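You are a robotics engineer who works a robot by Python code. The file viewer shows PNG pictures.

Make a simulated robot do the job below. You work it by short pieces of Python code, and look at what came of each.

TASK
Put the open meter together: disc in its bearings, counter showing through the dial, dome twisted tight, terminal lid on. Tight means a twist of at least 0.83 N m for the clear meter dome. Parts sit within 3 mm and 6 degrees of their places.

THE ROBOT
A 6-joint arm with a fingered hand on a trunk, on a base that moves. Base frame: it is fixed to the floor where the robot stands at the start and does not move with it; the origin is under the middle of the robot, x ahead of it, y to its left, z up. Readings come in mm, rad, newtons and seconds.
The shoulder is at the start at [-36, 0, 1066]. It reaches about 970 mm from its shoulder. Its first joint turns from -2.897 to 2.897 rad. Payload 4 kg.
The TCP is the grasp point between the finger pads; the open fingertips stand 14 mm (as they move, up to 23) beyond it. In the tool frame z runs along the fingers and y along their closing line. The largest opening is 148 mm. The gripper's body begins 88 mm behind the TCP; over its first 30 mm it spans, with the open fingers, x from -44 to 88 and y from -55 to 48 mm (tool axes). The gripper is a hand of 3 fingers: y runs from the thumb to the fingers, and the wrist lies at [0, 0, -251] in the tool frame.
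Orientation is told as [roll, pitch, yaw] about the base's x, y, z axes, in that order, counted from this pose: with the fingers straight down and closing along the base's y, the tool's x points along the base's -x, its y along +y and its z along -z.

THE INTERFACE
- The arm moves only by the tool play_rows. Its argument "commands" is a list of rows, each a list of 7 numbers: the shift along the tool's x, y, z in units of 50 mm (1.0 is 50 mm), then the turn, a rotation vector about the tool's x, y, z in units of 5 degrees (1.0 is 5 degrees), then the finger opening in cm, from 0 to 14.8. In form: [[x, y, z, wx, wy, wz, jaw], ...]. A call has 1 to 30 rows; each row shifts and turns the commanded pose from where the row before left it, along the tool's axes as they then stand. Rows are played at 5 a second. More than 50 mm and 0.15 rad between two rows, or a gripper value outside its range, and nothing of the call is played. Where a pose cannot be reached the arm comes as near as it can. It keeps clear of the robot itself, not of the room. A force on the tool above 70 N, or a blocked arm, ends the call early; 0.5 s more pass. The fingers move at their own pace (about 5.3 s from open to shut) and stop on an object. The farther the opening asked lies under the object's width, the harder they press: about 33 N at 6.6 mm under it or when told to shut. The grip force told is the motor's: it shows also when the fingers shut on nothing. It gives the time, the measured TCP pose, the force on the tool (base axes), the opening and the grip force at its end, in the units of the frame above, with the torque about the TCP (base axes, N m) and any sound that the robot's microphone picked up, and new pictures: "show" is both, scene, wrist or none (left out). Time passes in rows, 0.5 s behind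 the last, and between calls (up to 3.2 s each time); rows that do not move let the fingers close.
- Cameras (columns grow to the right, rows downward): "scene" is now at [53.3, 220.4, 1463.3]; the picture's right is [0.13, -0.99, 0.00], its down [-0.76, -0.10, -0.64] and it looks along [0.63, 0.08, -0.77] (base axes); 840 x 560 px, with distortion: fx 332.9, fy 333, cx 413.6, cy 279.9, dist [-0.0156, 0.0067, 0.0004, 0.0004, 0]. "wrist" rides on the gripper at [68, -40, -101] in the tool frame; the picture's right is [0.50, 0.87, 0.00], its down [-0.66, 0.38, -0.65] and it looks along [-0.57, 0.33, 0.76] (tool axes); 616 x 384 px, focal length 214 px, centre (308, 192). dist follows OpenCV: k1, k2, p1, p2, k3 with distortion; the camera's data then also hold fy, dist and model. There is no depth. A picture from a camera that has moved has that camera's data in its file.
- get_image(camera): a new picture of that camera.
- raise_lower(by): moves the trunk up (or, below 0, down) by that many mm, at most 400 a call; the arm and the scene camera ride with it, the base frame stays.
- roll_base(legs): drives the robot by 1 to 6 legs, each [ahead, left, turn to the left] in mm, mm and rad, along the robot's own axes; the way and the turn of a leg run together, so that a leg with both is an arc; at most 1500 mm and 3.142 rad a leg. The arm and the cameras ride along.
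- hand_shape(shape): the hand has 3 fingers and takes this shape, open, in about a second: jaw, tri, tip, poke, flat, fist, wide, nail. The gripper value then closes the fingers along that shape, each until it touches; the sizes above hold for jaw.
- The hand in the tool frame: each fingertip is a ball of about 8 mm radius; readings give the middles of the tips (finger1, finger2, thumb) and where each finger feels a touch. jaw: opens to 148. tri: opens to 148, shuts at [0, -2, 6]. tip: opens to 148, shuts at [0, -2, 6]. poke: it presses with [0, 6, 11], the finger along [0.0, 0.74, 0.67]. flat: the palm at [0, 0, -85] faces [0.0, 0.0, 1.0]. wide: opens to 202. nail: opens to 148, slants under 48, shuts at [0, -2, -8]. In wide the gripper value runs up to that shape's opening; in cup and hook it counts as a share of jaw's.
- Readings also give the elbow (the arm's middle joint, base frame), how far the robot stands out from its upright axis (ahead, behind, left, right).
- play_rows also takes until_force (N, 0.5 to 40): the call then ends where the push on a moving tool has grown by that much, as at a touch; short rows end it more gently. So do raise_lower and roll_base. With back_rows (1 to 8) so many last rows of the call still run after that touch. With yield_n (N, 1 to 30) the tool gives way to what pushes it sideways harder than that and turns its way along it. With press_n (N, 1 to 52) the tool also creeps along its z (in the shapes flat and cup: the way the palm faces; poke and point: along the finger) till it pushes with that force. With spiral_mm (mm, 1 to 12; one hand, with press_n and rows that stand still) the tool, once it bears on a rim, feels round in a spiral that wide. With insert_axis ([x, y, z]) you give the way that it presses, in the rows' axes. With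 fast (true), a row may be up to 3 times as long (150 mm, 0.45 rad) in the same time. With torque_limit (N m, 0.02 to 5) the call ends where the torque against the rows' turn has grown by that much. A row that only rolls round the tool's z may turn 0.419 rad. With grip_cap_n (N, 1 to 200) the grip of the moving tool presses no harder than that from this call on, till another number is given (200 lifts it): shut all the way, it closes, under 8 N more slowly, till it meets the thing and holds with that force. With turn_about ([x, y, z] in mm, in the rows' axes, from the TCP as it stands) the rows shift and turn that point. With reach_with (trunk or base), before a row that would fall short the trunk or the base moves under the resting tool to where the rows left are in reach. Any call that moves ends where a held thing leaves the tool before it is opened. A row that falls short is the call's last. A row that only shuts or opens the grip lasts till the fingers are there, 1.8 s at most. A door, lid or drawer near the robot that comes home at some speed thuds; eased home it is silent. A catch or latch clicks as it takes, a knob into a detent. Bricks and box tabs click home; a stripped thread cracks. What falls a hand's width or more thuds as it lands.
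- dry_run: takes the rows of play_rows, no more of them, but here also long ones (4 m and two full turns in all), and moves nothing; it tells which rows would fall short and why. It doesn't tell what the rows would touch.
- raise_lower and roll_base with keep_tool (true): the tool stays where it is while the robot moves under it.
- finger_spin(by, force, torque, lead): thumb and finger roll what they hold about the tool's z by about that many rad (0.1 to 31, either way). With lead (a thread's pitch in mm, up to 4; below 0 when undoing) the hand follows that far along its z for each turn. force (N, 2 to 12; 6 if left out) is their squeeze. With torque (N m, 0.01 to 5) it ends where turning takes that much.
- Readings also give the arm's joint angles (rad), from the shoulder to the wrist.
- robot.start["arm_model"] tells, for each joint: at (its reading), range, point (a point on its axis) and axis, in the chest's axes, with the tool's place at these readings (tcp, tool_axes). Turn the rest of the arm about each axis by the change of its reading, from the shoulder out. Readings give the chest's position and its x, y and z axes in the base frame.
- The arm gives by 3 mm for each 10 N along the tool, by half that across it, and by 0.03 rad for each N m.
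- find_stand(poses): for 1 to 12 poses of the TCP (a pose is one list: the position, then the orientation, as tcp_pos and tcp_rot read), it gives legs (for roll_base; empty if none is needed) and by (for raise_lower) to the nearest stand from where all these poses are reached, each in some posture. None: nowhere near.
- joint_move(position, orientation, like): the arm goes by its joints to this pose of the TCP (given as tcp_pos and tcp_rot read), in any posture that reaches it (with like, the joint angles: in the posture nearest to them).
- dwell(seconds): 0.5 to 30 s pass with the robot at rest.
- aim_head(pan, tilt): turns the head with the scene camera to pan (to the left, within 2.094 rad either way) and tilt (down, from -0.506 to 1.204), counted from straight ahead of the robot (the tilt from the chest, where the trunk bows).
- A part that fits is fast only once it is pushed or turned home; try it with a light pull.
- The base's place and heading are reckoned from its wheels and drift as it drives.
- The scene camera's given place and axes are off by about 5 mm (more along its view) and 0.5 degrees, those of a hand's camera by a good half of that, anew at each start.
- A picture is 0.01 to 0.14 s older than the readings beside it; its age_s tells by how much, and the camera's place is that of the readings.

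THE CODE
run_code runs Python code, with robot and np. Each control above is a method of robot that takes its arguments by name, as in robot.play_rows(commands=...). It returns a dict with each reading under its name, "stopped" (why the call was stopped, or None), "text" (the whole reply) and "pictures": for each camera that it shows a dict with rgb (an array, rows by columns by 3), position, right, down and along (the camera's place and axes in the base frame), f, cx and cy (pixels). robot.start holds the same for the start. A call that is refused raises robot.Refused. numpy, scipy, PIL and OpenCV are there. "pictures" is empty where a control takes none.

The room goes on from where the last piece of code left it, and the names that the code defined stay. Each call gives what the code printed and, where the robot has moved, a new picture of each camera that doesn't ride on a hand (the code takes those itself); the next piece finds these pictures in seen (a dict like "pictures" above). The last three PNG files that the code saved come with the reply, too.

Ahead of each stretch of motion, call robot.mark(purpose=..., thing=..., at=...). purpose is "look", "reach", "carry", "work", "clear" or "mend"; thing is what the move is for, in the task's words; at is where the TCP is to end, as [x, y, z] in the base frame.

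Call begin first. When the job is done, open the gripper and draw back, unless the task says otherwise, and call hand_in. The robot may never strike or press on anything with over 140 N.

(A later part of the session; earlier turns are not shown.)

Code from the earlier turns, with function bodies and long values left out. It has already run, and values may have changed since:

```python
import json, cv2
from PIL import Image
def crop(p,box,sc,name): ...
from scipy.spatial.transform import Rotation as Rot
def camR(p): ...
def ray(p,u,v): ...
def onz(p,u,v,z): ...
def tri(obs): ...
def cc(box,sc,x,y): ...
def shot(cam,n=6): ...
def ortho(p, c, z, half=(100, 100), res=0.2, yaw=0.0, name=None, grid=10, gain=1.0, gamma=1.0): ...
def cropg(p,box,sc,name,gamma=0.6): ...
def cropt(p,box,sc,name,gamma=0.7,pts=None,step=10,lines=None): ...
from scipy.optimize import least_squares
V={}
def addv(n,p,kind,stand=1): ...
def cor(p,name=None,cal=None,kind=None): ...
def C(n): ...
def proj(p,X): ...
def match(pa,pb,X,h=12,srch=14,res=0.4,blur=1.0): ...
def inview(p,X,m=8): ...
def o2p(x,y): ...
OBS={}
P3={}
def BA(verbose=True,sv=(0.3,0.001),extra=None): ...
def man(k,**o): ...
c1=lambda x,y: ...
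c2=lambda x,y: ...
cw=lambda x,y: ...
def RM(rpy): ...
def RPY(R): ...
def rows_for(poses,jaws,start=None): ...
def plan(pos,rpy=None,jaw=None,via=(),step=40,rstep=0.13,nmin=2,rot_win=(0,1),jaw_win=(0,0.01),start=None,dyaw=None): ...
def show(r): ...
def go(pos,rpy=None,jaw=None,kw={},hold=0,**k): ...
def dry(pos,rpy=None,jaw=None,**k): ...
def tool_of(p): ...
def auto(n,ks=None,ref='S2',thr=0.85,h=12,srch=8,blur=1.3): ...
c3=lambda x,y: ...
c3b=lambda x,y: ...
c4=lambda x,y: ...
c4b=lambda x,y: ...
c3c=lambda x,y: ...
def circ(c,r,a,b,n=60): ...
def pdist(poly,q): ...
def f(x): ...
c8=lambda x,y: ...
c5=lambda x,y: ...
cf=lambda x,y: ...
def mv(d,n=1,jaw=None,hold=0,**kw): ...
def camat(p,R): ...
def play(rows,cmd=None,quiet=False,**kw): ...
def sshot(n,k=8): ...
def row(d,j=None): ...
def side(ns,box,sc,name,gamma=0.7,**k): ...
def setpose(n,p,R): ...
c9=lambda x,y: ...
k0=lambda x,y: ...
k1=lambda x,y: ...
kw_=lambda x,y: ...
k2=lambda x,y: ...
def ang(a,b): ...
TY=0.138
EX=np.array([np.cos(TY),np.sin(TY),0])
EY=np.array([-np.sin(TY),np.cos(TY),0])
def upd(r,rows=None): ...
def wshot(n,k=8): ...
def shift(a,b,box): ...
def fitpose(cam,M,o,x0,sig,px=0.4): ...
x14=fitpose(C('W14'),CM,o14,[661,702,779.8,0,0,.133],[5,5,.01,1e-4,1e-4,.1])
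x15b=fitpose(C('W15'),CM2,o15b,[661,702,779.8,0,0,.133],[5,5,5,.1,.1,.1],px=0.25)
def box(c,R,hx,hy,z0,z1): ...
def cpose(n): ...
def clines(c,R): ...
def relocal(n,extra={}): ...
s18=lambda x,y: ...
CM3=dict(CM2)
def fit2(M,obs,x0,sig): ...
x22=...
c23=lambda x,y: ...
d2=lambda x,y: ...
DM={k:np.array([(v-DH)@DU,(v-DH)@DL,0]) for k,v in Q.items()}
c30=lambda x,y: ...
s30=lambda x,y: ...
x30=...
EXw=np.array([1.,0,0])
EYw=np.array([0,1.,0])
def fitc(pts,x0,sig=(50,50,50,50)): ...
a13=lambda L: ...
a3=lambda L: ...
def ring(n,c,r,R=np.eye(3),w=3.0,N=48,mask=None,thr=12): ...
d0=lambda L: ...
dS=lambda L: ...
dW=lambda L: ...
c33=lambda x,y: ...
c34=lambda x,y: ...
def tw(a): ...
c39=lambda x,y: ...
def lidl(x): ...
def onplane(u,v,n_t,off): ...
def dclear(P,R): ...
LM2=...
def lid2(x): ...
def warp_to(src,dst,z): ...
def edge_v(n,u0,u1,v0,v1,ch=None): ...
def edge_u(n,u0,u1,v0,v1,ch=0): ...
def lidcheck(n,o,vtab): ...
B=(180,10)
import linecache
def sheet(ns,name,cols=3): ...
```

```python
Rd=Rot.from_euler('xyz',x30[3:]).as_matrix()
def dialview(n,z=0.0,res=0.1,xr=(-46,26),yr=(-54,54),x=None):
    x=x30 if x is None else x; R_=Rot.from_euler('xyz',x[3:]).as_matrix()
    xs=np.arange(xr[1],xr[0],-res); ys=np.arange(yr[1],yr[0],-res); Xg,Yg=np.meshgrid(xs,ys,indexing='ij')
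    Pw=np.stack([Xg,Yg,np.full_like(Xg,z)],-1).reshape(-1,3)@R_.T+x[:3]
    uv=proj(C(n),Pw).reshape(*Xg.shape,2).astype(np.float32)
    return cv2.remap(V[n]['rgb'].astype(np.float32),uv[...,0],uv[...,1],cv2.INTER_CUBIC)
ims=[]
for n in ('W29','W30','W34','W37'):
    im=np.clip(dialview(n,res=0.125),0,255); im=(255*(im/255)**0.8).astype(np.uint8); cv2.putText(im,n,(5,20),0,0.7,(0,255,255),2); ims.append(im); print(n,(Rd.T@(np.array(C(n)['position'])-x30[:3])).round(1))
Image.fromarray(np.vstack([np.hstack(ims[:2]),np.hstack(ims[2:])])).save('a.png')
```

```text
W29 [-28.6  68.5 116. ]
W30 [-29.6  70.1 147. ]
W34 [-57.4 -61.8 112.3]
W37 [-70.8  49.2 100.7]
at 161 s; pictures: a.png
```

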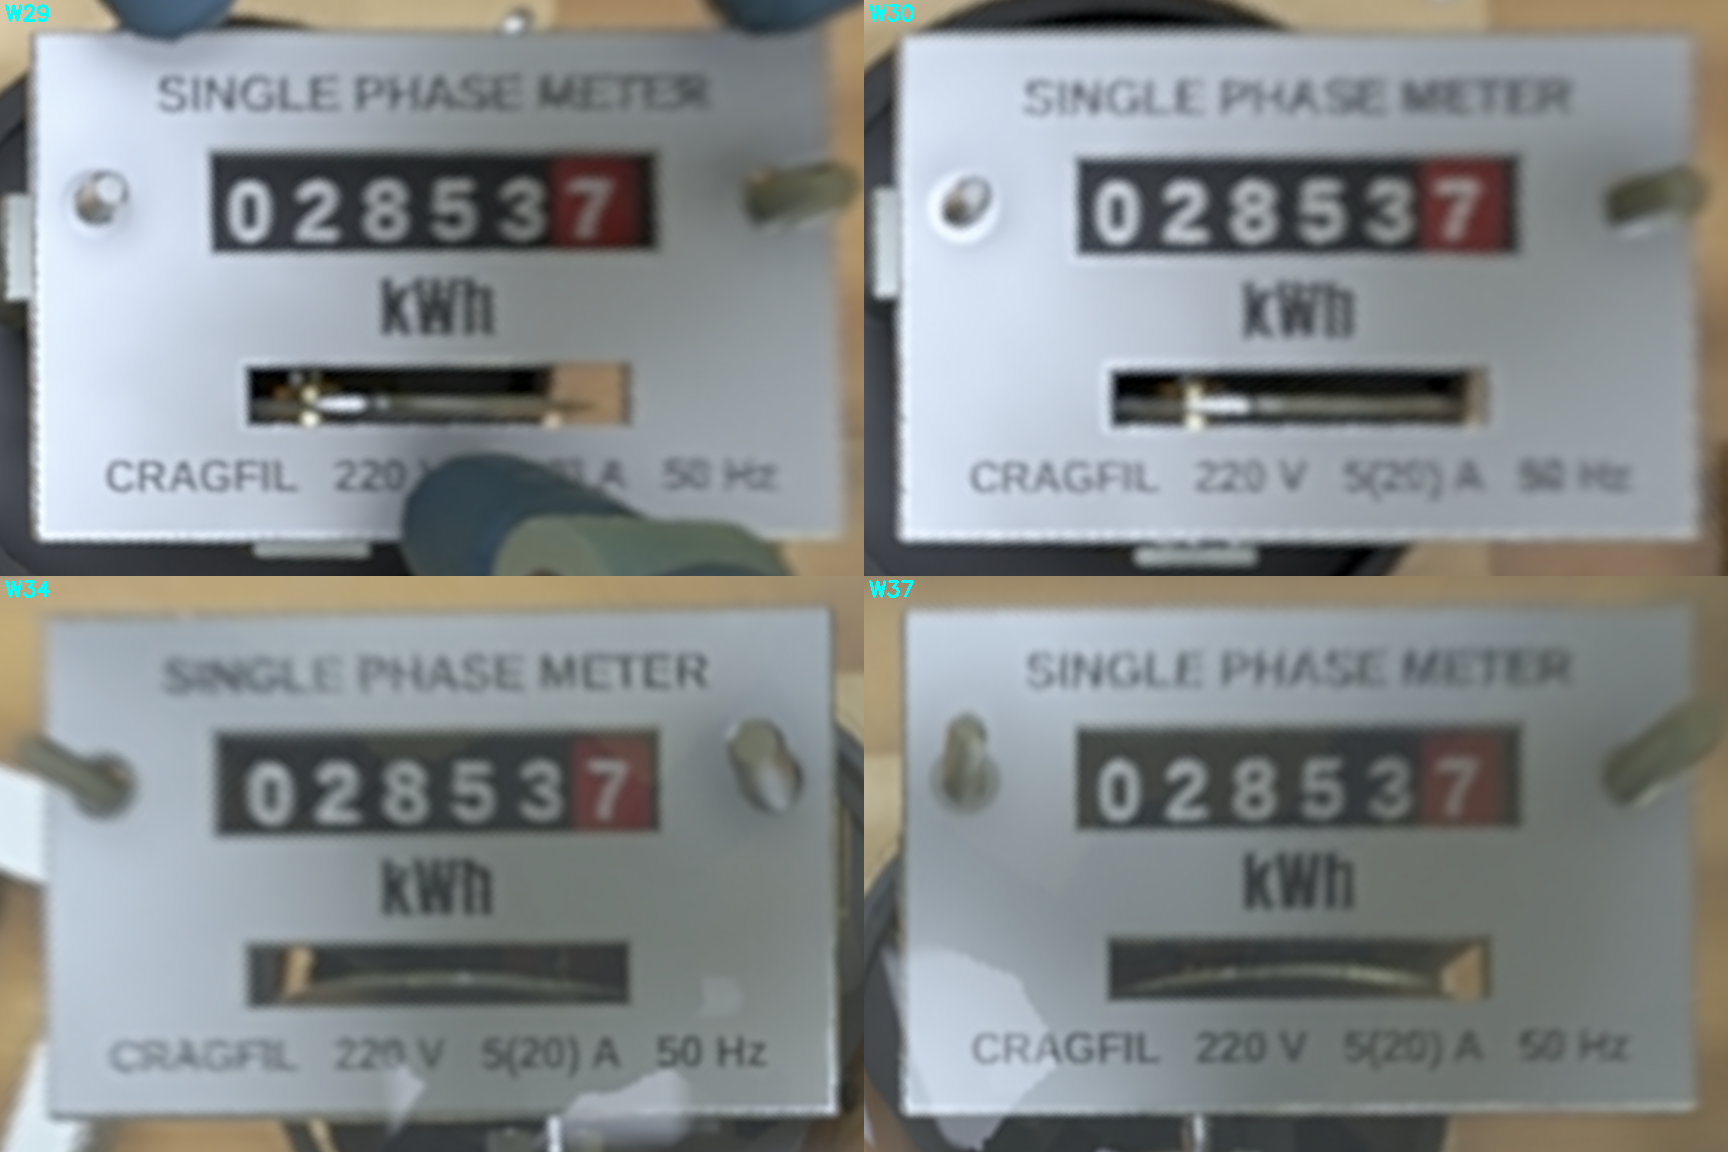

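```python
def vplane(n,c,ydir,yr,zr,res=0.06,g=0.6):
    ys=np.arange(yr[0],yr[1],res); zs=np.arange(zr[1],zr[0],-res); Zg,Yg=np.meshgrid(zs,ys,indexing='ij')
    Pw=np.stack([c[0]+Yg*ydir[0],c[1]+Yg*ydir[1],Zg],-1).reshape(-1,3); uv=proj(C(n),Pw).reshape(*Zg.shape,2).astype(np.float32)
    im=np.clip(cv2.remap(V[n]['rgb'].astype(np.float32),uv[...,0],uv[...,1],cv2.INTER_CUBIC),0,255); im=(255*(im/255)**g).astype(np.uint8)
    for z in range(int(zr[0]),int(zr[1])+1):
        y=int((zr[1]-z)/res); cv2.line(im,(0,y),(12 if z%5 else 24,y),(0,255,255),1)
        if z%5==0: cv2.putText(im,str(z),(26,y+4),0,0.4,(0,255,255))
    cv2.putText(im,n,(70,20),0,0.6,(0,255,255),1); return im
pr=(P3['pinR']+P3['shR'])/2; pl=(P3['pinL']+P3['shL'])/2
def pinlines(zs,zt): return [circ(np.r_[q[:2],z],r_,EXw,EYw,40) for q in (pr,pl) for z,r_ in ((zs,5),(zt,2.4))]
ims=[]
for n in ('W13','W3','W22','W30'):
    u,v=proj(C(n),np.r_[pr[:2],874])[0]; bx=(int(u-14),int(v-27),int(u+14),int(v+27))
    cropt(C(n),bx,16,'/tmp/t.bmp',gamma=0.5); a=np.array(Image.open('/tmp/t.bmp'))
    cropt(C(n),bx,16,'/tmp/t.bmp',gamma=0.5,lines=pinlines(859.4,893.4)); b=np.array(Image.open('/tmp/t.bmp')); ims.append((a,b)); print(n,bx,np.round(C(n)['position']),(proj(C(n),np.r_[pr[:2],860])-proj(C(n),np.r_[pr[:2],859])).round(2))
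Image.fromarray(np.hstack([a for a,b in ims])).save('a.png'); Image.fromarray(np.hstack([b for a,b in ims])).save('b.png')
```

```text
W13 (282, 160, 310, 214) [ 543.  122. 1037.] [[-0.04  0.58]]
W3 (242, 175, 270, 229) [ 530.  159. 1049.] [[-0.15  0.56]]
W22 (263, 154, 291, 208) [ 578.  117. 1019.] [[-0.19  0.62]]
W30 (264, 145, 292, 199) [ 571.  114. 1032.] [[-0.11  0.58]]
at 161 s; pictures: a.png, b.png
```

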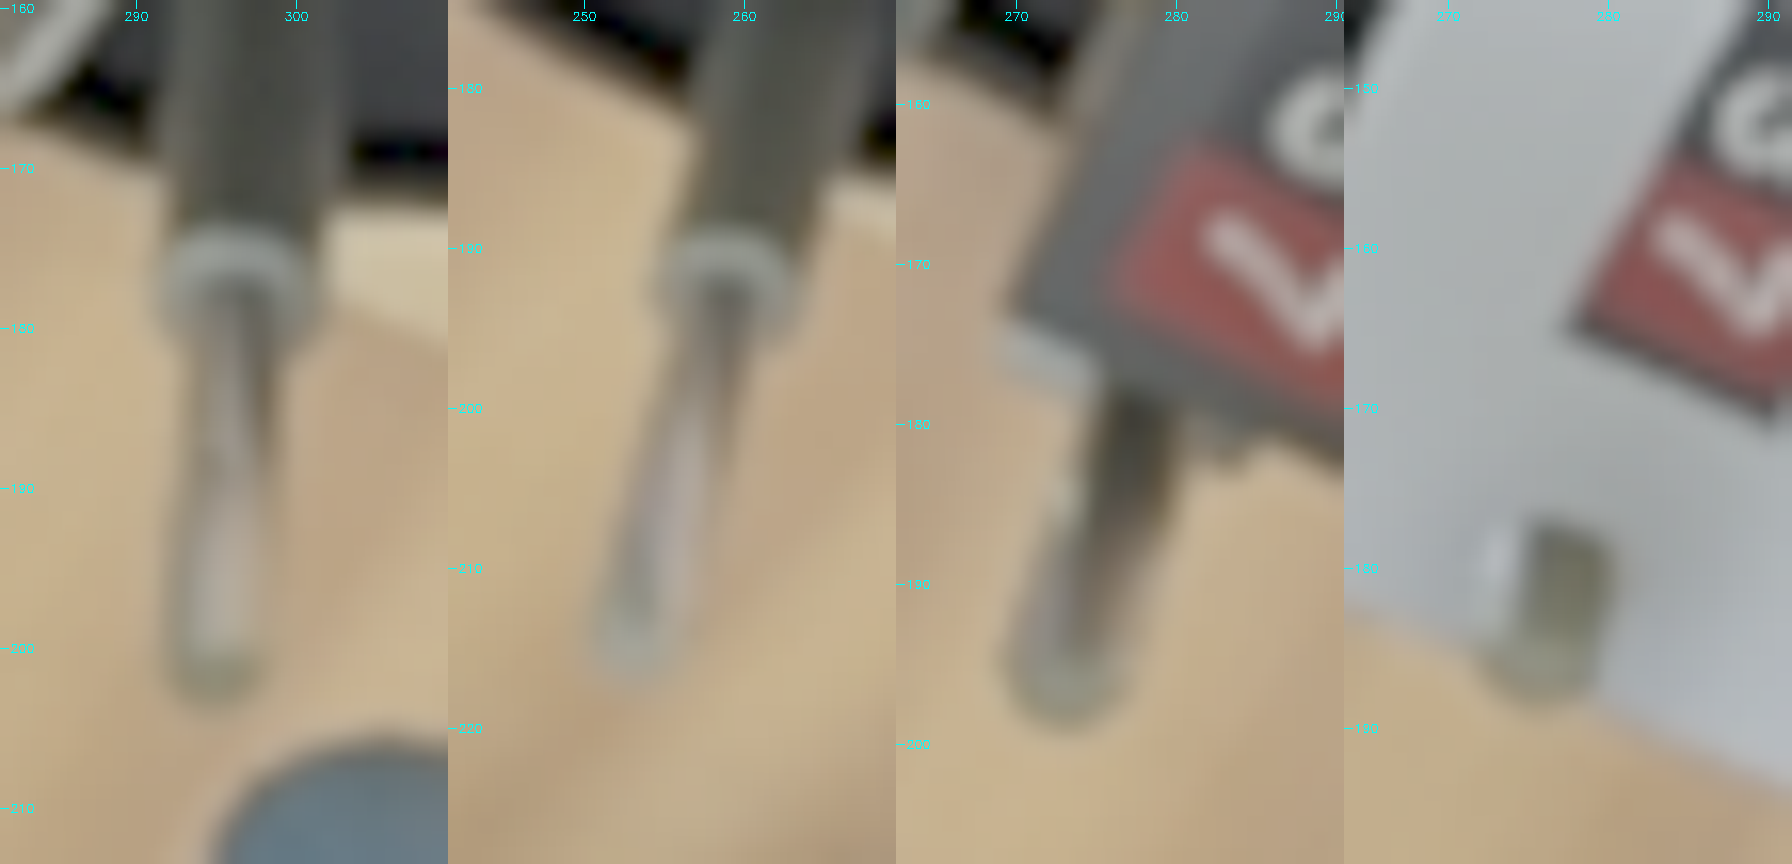

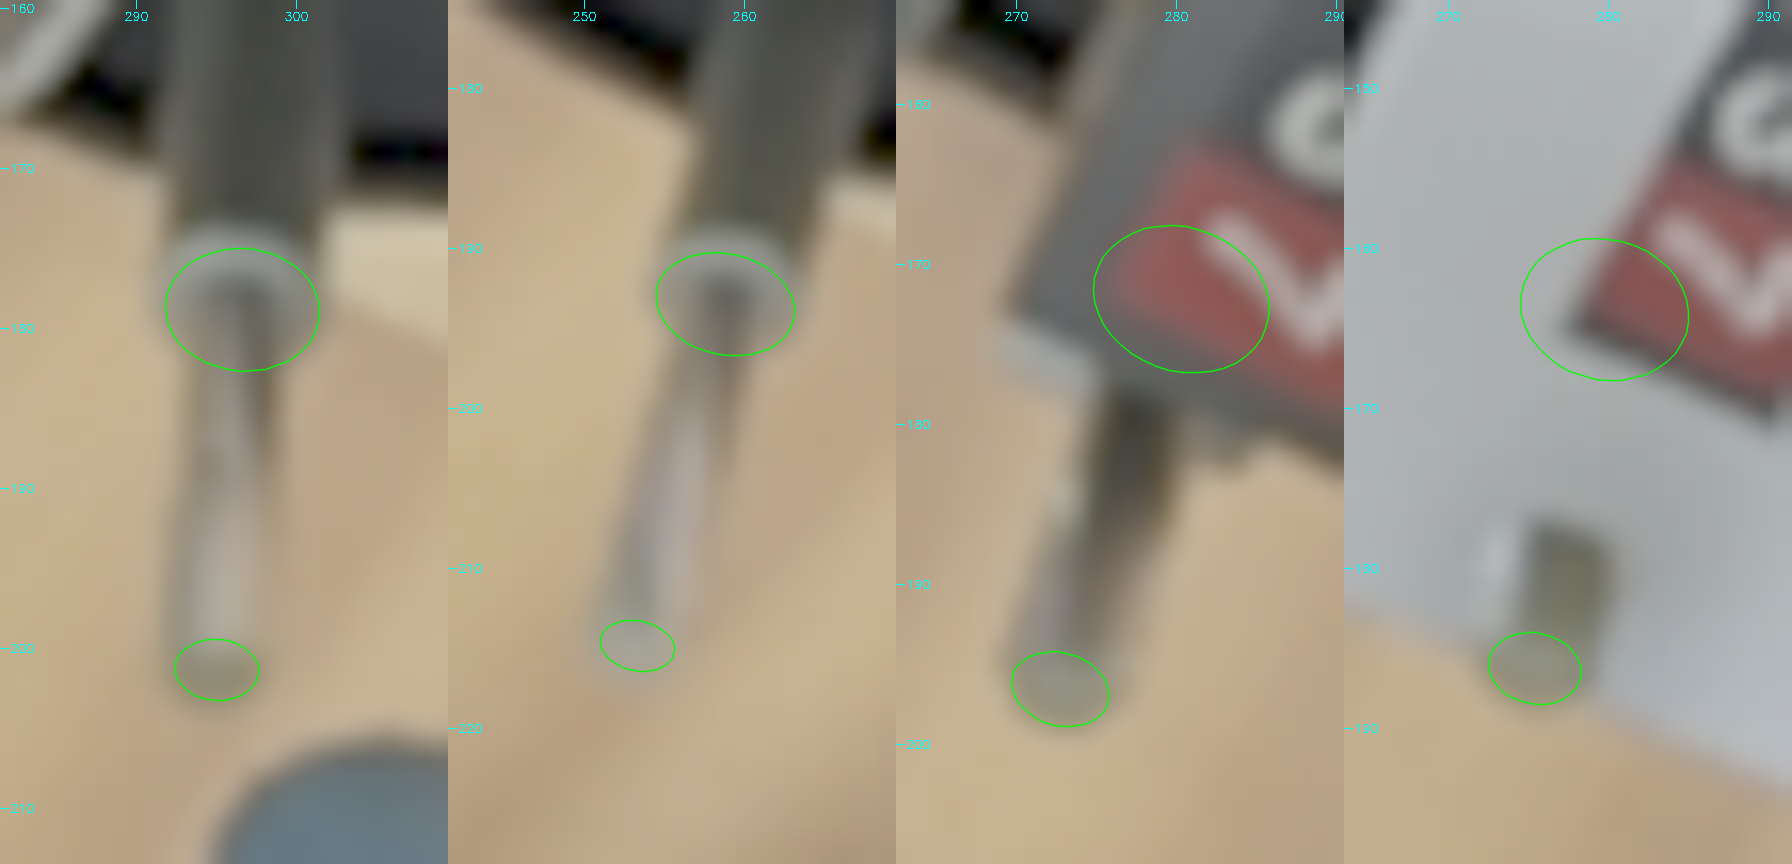

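```python
def two(n,b1,b2,sc,name,g):
    ims=[]
    for bx in (b1,b2):
        cropt(C(n),bx,sc,'/tmp/t.bmp',gamma=g); ims.append(np.array(Image.open('/tmp/t.bmp')))
    Image.fromarray(np.hstack(ims)).save(name)
two('W14',(298,68,356,134),(256,150,304,216),14,'a.png',0.5)
two('W22',(298,60,356,126),(258,140,306,206),14,'b.png',0.6)
two('W19',(296,80,360,150),(250,155,300,225),13,'c.png',0.6)
print(np.round(C('W14')['position'],1),np.round(C('W22')['position'],1))
```

```text
[618.3 767.7 927.1] [ 577.9  116.7 1018.9]
at 161 s; pictures: a.png, b.png, c.png
```

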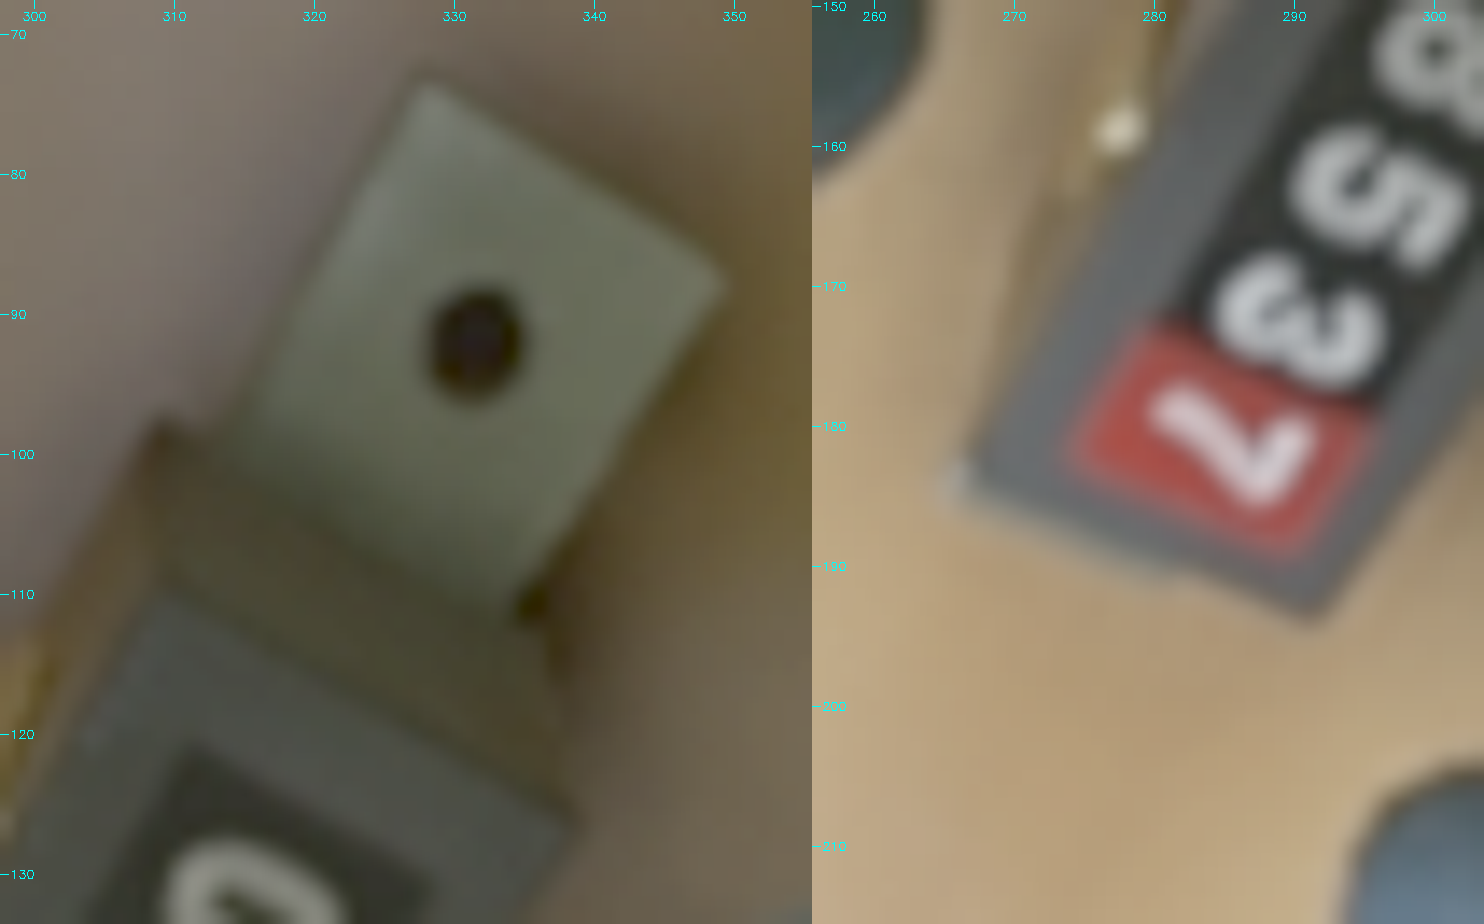

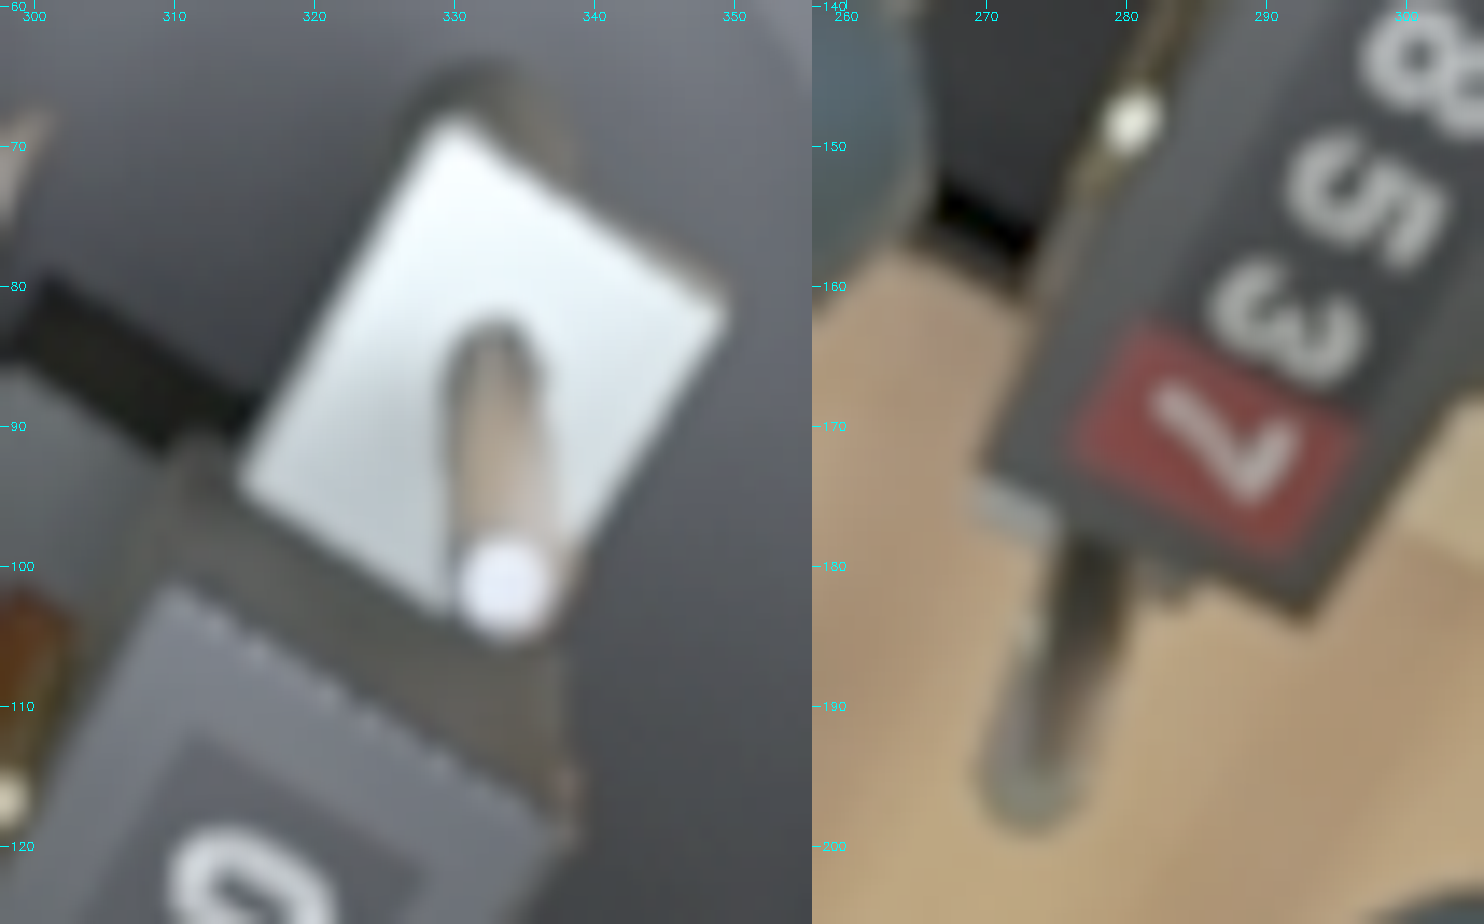

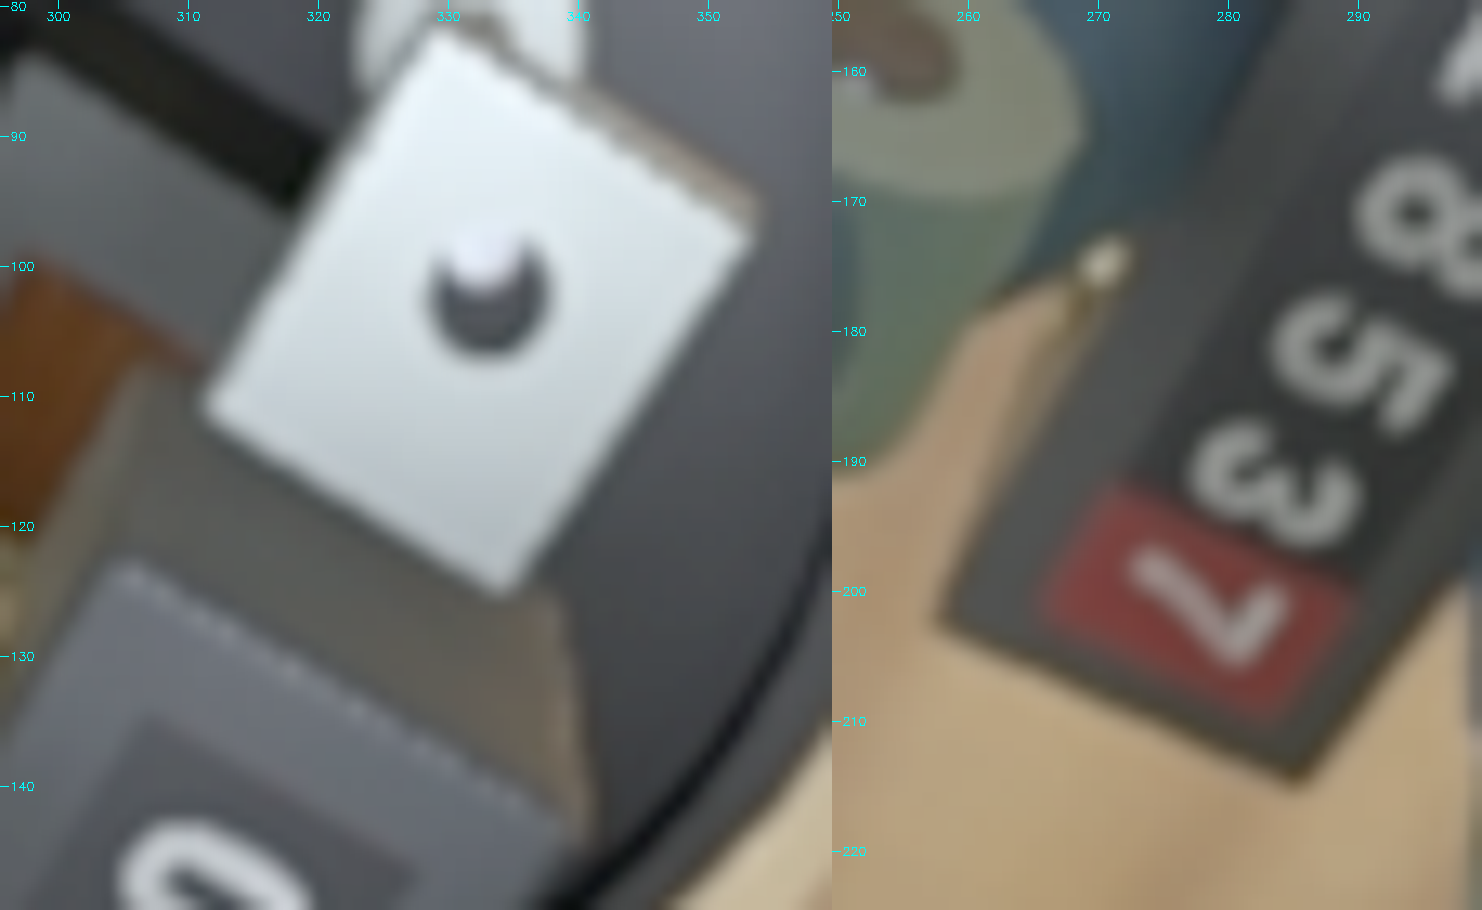

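```python
def pk(b1,b2,sc,w,d): return {k:(cc(b1,sc,*v) if v[0]<w else cc(b2,sc,v[0]-w,v[1])) for k,v in d.items()}
OO={'W14':pk((298,68),(256,150),14,812,dict(tFL=(167,585),tBL=(577,820),tFR=(962,480),tBR=(1316,628),eFL=(420,74),eBL=(729,280),iFL=(218,457),iBL=(495,631),hL=(476,347),eFR=(942,497),eBR=(1166,596),bFL=(158,415))),
'W22':pk((298,60),(258,140),14,812,dict(tFL=(170,578),tBL=(562,828),tFR=(975,467),tBR=(1310,629),eFL=(443,116),eBL=(732,315),iFL=(238,484),hL=(492,380),eFR=(966,508),eBR=(1176,610),bFL=(182,430))),
'W19':pk((296,80),(250,155),13,832,dict(tFL=(120,555),tBL=(600,850),tFR=(932,622),tBR=(1305,794),eFL=(438,24),eBL=(756,237),iFL=(200,412),iBL=(503,602),hL=(489,292),bFL=(143,362),bBL=(560,600)))}
def cmod(q):
    a,b,e,w,h,H=q
    return dict(tFL=[-b,a,0],tBL=[b,a,0],tFR=[-b,-a,0],tBR=[b,-a,0],eFL=[-w,e,-h],eBL=[w,e,-h],iFL=[-w,a,-h],iBL=[w,a,-h],hL=[0,42,-h],eFR=[-w,-e,-h],eBR=[w,-e,-h],bFL=[-b,a,-H],bBL=[b,a,-H])
ns=list(OO)
def f(x):
    M=cmod(x[:6]); out=[]
    for i,n in enumerate(ns):
        p=x[6+6*i:12+6*i]; R_=Rot.from_euler('xyz',p[3:]).as_matrix()
        out+=[((proj(C(n),np.array([M[k] for k in OO[n]],float)@R_.T+p[:3])-np.array(list(OO[n].values())))/0.3).ravel(),p[3:5]/(0.003 if n=='W14' else 0.01 if n=='W22' else 0.05)]
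    return np.concatenate(out)
x0=np.r_[32,10,50,8,20,23,661,702,802,0,0,.13,610,50,883,0,0,.138,610,50,920,0,0,.138]
rr=least_squares(f,x0); sd=np.sqrt(np.diag(np.linalg.inv(rr.jac.T@rr.jac)))
print(rr.x[:6].round(2),sd[:6].round(2)); print(rr.x[6:].reshape(3,6).round(3)); print(sd[6:].reshape(3,6).round(3)); print('rms',np.sqrt((rr.fun**2).mean()))
# pins in the same picture, 84 apart
def pins(n,a,b):
    zs=np.arange(840,910,0.05); dd=[np.linalg.norm(onz(C(n),*a,z)-onz(C(n),*b,z)) for z in zs]; z=zs[np.argmin(np.abs(np.array(dd)-84))]; return z.round(2),((onz(C(n),*a,z)+onz(C(n),*b,z))/2).round(2)
print('tips W22',pins('W22',cc((298,60),14,503,588),cc((258,140),14,1026-812,790)))
print('tips W13',pins('W13',OBS['pinL']['W13'],OBS['pinR']['W13']),'sh W13',pins('W13',OBS['shL']['W13'],OBS['shR']['W13']))
```

```text
[31.69 10.7  49.76  7.91 19.39 21.98] [0.09 0.06 0.14 0.06 0.28 0.4 ]
[[660.674 702.594 802.359  -0.     -0.001   0.13 ]
 [609.999  49.558 881.803   0.008   0.014   0.141]
 [610.683  49.461 918.519   0.004   0.04    0.131]]
[[0.147 0.177 0.402 0.003 0.003 0.002]
 [0.135 0.186 0.475 0.005 0.006 0.002]
 [0.132 0.191 0.367 0.006 0.007 0.003]]
rms 1.1859148501383718
tips W22 (np.float64(891.95), array([610.28,  48.79, 891.95]))
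tips W13 (np.float64(893.2), array([610.04,  49.43, 893.2 ])) sh W13 (np.float64(856.55), array([610.54,  48.82, 856.55]))
at 161 s; pictures: none, as the robot has not moved
```

```python
def plen(n,a,b,P):
    # anchor the tip on its ray at the nearest point to P, go straight down
    o,d=ray(C(n),*b); d=d/np.linalg.norm(d); T_=o+d*((P-o)@d)
    Ls=np.arange(20,50,0.05); e=np.linalg.norm(proj(C(n),T_-np.outer(Ls,[0,0,1]))-np.array(a),axis=1); i=e.argmin(); return round(Ls[i],2),round(e[i],2),round(np.linalg.norm(np.array(a)-b)/Ls[i],2)
for s in 'LR':
    for n in OBS['sh'+s]:
        if n in OBS['pin'+s]: print(s,n,plen(n,OBS['sh'+s][n],OBS['pin'+s][n],P3['pin'+s]))
ims=[]
for n in ('S13','S14','S22','S26','S30','S31'):
    cropt(C(n),(626,228,658,260),15,'/tmp/t.bmp',gamma=0.7); im=np.array(Image.open('/tmp/t.bmp')); cv2.putText(im,n,(400,470),0,0.7,(0,255,255),2); ims.append(im)
    print(n,np.round(C(n)['position'],1),shift('S14',n,(585,222,612,262)) if n!='S14' else '')
Image.fromarray(np.vstack([np.hstack(ims[:3]),np.hstack(ims[3:])])).save('a.png')
ims=[]
for n in ('W8','W9','W12','W13'):
    u,v=proj(C(n),np.r_[pl[:2],876])[0]; bx=(int(u-18),int(v-28),int(u+18),int(v+28)); print(n,bx)
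    cropt(C(n),bx,12,'/tmp/t.bmp',gamma=0.7); ims.append(np.array(Image.open('/tmp/t.bmp')))
Image.fromarray(np.hstack(ims)).save('b.png')
```

```text
L S1 (np.float64(34.8), np.float64(0.48), np.float64(0.36))
L S2 (np.float64(33.9), np.float64(0.16), np.float64(0.42))
L W3 (np.float64(34.2), np.float64(0.2), np.float64(0.56))
L W8 (np.float64(35.4), np.float64(0.11), np.float64(0.63))
L W13 (np.float64(34.2), np.float64(0.17), np.float64(0.54))
L W9 (np.float64(34.55), np.float64(0.21), np.float64(0.87))
R S1 (np.float64(36.65), np.float64(0.26), np.float64(0.37))
R S2 (np.float64(36.3), np.float64(0.09), np.float64(0.47))
R W3 (np.float64(35.3), np.float64(0.33), np.float64(0.64))
R W13 (np.float64(35.8), np.float64(0.19), np.float64(0.66))
S13 [ 294.3  533.8 1433.1] (array([  0.87, -14.74]), 0.43)
S14 [ 294.3  533.6 1433.2] 
S22 [ 294.2  533.7 1433.1] (array([  0.74, -14.89]), 0.44)
S26 [ 294.2  533.6 1433.2] (array([  0.82, -14.78]), 0.45)
S30 [ 294.2  533.7 1433.1] (array([  0.65, -15.12]), 0.43)
Traceback (most recent call last):
  File "code104", line 11, in <module>
    print(n,np.round(C(n)['position'],1),shift('S14',n,(585,222,612,262)) if n!='S14' else '')
                                         ~~~~~^^^^^^^^^^^^^^^^^^^^^^^^^^^
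  File "code35", line 11, in shift
    cc_,M=cv2.findTransformECC(t,B_,M,cv2.MOTION_TRANSLATION,(3,100,1e-5),None,3); return (M[:,2]-box[:2]).round(2),round(cc_,2)
          ~~~~~~~~~~~~~~~~~~~~^^^^^^^^^^^^^^^^^^^^^^^^^^^^^^^^^^^^^^^^^^^^^^^^^^^
cv2.error: OpenCV(4.12.0) /io/opencv/modules/video/src/ecc.cpp:589: error: (-7:Iterations do not converge) The algorithm stopped before its convergence. The correlation is going to be minimized. Images may be uncorrelated or non-overlapped in function 'findTransformECC'
at 161 s; pictures: none, as the robot has not moved
```

```python
ims=[]
for n in ('S13','S14','S22','S26','S30','S31'):
    cropt(C(n),(626,228,658,260),15,'/tmp/t.bmp',gamma=0.7); im=np.array(Image.open('/tmp/t.bmp')); cv2.putText(im,n,(400,470),0,0.7,(0,255,255),2); ims.append(im)
    try: print(n,np.round(C(n)['position'],1),shift('S14',n,(640,286,705,322)))
    except Exception as e: print(n,'fail')
Image.fromarray(np.vstack([np.hstack(ims[:3]),np.hstack(ims[3:])])).save('a.png')
ims=[]
for n in ('W8','W9','W12','W13'):
    u,v=proj(C(n),np.r_[pl[:2],876])[0]; bx=(int(u-18),int(v-28),int(u-18)+36,int(v-28)+56); print(n,bx,np.round(C(n)['position'],1))
    cropt(C(n),bx,12,'/tmp/t.bmp',gamma=0.7); ims.append(np.array(Image.open('/tmp/t.bmp')))
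Image.fromarray(np.hstack(ims)).save('b.png')
```

```text
S13 [ 294.3  533.8 1433.1] (array([-0.21, -0.01]), 0.74)
S14 [ 294.3  533.6 1433.2] (array([ 0.  , -0.01]), 1.0)
S22 [ 294.2  533.7 1433.1] (array([-0.25,  0.01]), 0.73)
S26 fail
S30 [ 294.2  533.7 1433.1] (array([-0.27,  0.02]), 0.74)
S31 fail
W8 (345, 84, 381, 140) [ 540.5  110.6 1020.4]
W9 (359, 102, 395, 158) [540.9 109.  992.3]
W12 (358, 110, 394, 166) [543.  110.7 982.3]
W13 (329, 87, 365, 143) [ 542.6  122.3 1037. ]
at 161 s; pictures: a.png, b.png
```

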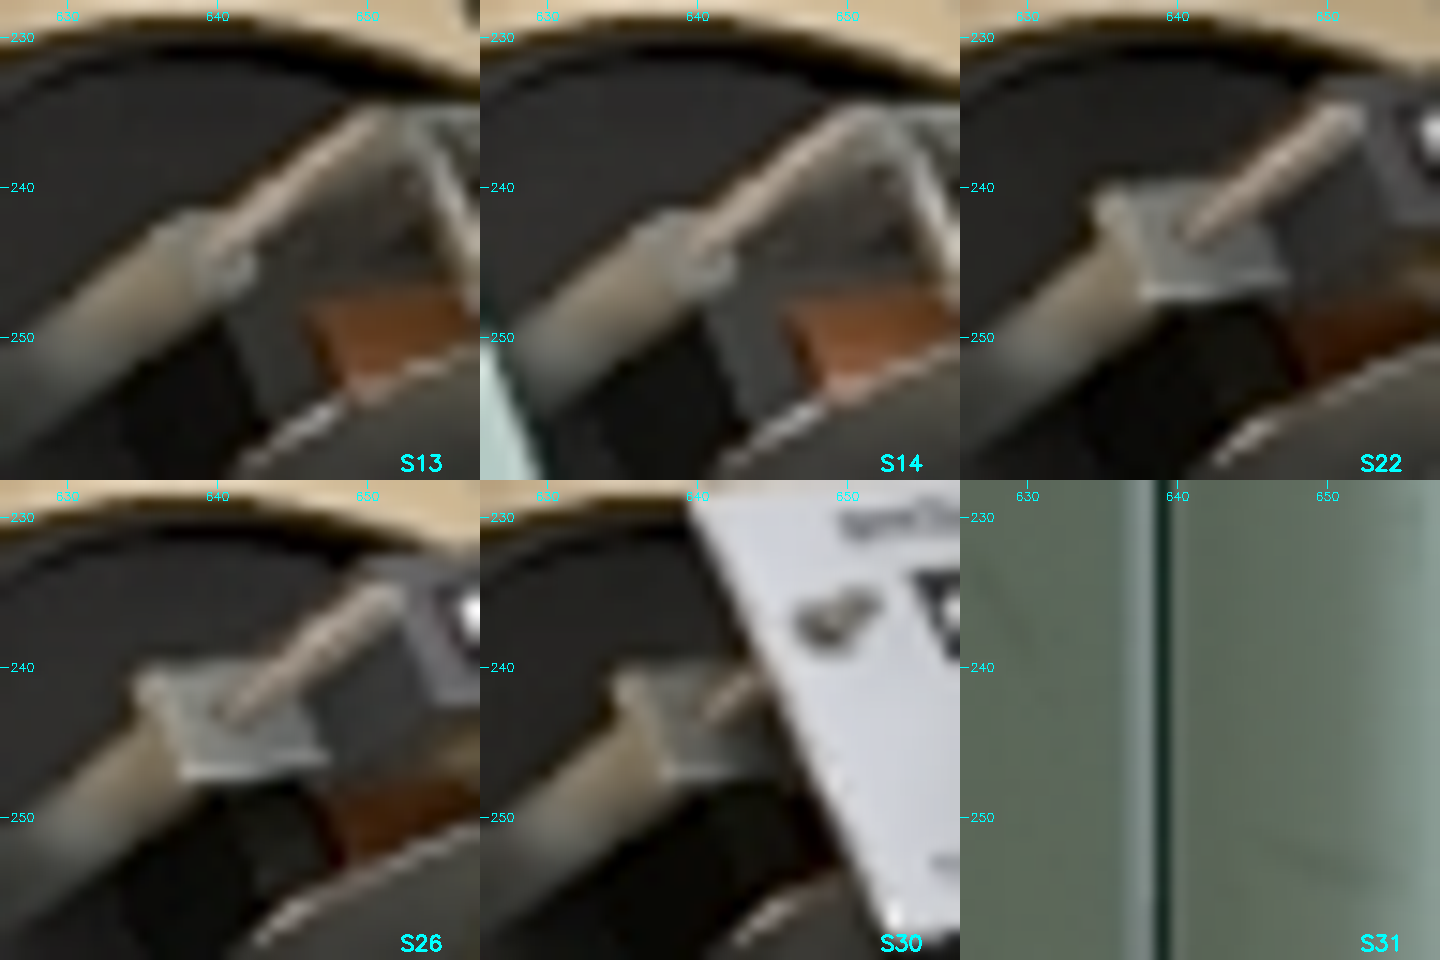

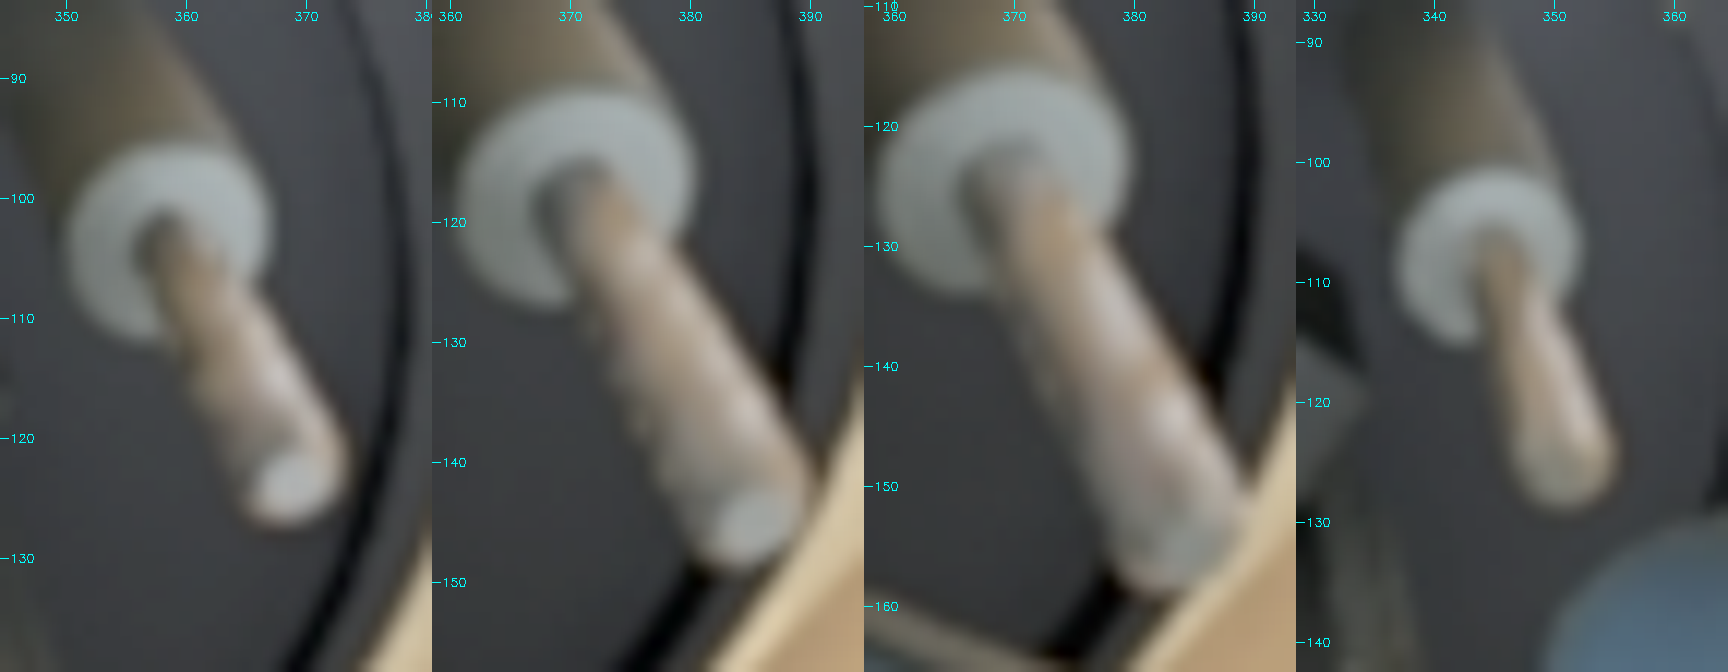

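```python
cW=C('W56'); pT,RT_=tool_of(V['W56'])
camt=RT_.T@(np.array(cW['position'])-pT); camRt=RT_.T@camR(cW)
def projt(P,R,X):
    c=(np.atleast_2d(X)-(P+R@camt))@(R@camRt); return np.stack([c[:,0]/c[:,2]*cW['f']+cW['cx'],c[:,1]/c[:,2]*cW['f']+cW['cy']],-1),c[:,2]
def handpts(op):
    rt=op/2+8; out=[]
    for a in (30,150,270):
        u=np.array([np.cos(np.radians(a)),np.sin(np.radians(a)),0])
        for rr_,z,r_ in ((rt,6,10),(rt+10,-16,13),(0.5*rt+42,-49,14),(45,-80,14)): out.append((u*rr_+[0,0,z],r_))
    out+=[(np.array([48*np.cos(t),48*np.sin(t),z]),0) for t in np.linspace(0,6.28,12) for z in (-88,-136,-200)]+[(np.array([68,-40,-108.]),22)]
    return np.array([p for p,_ in out]),np.array([r for _,r in out])
lidc=np.array([507.2,34.6])
def clear_all(P,R,op):
    Q,rad=handpts(op); W=Q@R.T+P
    def sd(dr,dz): return np.where((dr>0)|(dz>0),np.hypot(np.maximum(dr,0),np.maximum(dz,0)),np.maximum(dr,dz))
    d1=sd(np.hypot(W[:,0]-600.7,W[:,1]-48.05)-69,W[:,2]-899)-rad
    rel=W[:,:2]-lidc; d2=sd(np.maximum(np.abs(rel@EX[:2])-20.5,np.abs(rel@EY[:2])-44),W[:,2]-821.5)-rad
    d3=W[:,2]-791-rad
    return d1.min(),d2.min(),d3.min()
G_=np.r_[pl[:2],859.0]; res=[]
for x in range(430,620,10):
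  for y in range(60,240,10):
    for yaw in np.arange(3.2,6.2,0.1):
        P=np.array([x,y,816.]); R=RM([0,0,yaw]); uv,zc=projt(P,R,np.array([G_,G_+[0,0,1]]))
        if zc[0]<20 or not((25<uv[0,0]<75 or 540<uv[0,0]<590) and uv[0,1]<345): continue
        if min(clear_all(P,R,40)[:2])<12: continue
        c=P+R@camt; D=np.hypot(*(c-G_)[:2]); res.append((np.linalg.norm(uv[1]-uv[0]),x,y,yaw,*uv[0],D,np.degrees(np.arctan2(c[2]-859,D)),np.degrees(np.arctan2(*(c-G_)[1::-1]))))
res=np.array(sorted(res,reverse=True)); np.set_printoptions(suppress=True,linewidth=160); print(res[:14].round(2)); print(res[res[:,2]<=120][:8].round(2))
Image.fromarray(V['W57']['rgb'].astype(np.uint8)).resize((1232,768)).save('c.png')
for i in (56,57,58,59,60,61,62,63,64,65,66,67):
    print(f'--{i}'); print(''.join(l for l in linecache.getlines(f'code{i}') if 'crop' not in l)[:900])
```

```text
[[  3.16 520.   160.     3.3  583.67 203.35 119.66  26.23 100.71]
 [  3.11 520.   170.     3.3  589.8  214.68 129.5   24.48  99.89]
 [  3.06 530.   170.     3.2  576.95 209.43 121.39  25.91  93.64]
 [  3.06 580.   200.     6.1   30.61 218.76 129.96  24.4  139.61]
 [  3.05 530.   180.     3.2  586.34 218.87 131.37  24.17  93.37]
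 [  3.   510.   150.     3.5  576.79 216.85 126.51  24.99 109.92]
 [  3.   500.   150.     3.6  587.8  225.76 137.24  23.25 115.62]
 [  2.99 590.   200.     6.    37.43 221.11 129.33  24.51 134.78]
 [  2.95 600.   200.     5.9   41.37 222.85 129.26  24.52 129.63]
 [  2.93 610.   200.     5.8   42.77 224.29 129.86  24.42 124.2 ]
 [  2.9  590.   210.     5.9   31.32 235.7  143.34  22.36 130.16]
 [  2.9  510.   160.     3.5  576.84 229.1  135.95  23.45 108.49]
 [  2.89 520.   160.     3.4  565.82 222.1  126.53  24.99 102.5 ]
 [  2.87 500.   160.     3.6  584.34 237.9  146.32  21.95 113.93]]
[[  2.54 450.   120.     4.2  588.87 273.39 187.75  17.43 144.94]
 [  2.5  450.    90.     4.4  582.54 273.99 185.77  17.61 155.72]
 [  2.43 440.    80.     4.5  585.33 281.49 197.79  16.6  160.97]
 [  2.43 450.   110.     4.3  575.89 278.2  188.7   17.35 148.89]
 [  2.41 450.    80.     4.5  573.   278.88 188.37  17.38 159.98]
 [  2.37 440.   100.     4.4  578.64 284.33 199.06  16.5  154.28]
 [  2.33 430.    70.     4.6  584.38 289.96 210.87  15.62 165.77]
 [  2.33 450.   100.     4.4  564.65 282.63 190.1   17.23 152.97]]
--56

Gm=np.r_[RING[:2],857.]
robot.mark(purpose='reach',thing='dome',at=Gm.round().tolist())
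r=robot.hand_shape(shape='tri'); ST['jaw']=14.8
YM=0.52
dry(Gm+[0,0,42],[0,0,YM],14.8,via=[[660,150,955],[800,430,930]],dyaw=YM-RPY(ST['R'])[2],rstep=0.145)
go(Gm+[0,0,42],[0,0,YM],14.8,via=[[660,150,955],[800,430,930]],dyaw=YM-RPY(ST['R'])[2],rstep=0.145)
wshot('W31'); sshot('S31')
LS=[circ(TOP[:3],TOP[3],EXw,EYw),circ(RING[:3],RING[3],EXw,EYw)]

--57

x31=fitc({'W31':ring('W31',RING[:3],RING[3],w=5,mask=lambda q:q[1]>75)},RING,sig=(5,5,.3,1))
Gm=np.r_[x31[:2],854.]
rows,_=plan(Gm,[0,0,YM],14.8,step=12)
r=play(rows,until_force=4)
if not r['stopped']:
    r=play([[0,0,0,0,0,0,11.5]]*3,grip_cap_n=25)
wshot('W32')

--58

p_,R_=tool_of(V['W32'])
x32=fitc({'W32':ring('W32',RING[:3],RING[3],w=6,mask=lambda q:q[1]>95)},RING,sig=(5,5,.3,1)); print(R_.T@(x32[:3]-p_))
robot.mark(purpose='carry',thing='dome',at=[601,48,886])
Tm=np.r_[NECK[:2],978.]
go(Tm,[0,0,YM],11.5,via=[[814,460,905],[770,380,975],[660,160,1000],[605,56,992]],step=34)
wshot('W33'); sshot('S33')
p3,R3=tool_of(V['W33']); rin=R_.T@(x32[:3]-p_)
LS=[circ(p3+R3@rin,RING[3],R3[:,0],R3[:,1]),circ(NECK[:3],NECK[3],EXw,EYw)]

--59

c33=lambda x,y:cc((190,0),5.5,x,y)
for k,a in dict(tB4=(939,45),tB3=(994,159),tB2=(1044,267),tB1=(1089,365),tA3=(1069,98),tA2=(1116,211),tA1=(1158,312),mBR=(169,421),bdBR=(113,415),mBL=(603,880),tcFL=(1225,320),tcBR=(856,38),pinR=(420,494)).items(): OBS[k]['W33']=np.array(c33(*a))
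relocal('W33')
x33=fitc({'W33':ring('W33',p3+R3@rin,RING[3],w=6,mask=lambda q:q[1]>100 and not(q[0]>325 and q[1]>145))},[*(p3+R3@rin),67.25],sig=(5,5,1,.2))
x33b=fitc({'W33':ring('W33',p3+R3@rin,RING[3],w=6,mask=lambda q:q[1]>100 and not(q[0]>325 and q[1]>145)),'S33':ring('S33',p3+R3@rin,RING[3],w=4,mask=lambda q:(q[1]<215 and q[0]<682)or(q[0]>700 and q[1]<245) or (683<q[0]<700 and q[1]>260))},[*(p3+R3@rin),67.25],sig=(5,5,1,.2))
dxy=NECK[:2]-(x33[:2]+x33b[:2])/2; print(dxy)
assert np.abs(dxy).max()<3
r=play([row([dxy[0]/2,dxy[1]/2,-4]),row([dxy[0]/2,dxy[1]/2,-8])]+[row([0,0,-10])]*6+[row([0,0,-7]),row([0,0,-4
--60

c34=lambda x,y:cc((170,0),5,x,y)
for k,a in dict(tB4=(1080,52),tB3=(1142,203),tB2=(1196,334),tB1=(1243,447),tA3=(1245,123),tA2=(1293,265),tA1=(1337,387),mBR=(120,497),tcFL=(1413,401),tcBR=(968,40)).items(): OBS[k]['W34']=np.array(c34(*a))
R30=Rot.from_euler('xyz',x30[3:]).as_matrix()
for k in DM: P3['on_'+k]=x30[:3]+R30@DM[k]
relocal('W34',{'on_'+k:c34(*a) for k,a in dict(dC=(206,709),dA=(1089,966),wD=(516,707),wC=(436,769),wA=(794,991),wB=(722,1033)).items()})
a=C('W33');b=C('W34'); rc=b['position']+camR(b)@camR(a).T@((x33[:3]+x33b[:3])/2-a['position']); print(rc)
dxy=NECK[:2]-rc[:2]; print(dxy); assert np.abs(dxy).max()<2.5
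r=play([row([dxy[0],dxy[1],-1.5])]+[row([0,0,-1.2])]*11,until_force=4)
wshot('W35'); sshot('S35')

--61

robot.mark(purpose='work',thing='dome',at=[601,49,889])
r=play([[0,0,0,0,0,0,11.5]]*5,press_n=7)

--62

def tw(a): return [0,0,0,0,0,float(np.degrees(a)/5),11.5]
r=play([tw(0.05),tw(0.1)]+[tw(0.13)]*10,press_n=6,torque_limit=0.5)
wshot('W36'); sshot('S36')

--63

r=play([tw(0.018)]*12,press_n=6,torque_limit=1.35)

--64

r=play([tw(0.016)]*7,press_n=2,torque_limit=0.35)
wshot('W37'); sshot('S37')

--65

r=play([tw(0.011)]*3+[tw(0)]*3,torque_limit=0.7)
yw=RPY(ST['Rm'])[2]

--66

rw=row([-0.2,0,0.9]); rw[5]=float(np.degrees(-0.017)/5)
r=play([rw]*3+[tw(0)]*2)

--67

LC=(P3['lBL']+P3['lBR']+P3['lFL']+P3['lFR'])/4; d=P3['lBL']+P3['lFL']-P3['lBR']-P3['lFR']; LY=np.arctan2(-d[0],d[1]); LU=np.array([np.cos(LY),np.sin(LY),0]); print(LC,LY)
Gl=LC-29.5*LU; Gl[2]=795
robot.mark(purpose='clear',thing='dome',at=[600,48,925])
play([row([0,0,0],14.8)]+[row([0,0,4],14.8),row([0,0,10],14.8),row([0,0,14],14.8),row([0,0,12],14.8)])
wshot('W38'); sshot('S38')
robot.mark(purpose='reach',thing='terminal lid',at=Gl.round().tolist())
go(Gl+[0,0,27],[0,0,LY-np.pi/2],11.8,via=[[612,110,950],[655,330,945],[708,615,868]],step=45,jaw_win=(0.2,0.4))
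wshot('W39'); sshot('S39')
at 161 s; pictures: c.png
```

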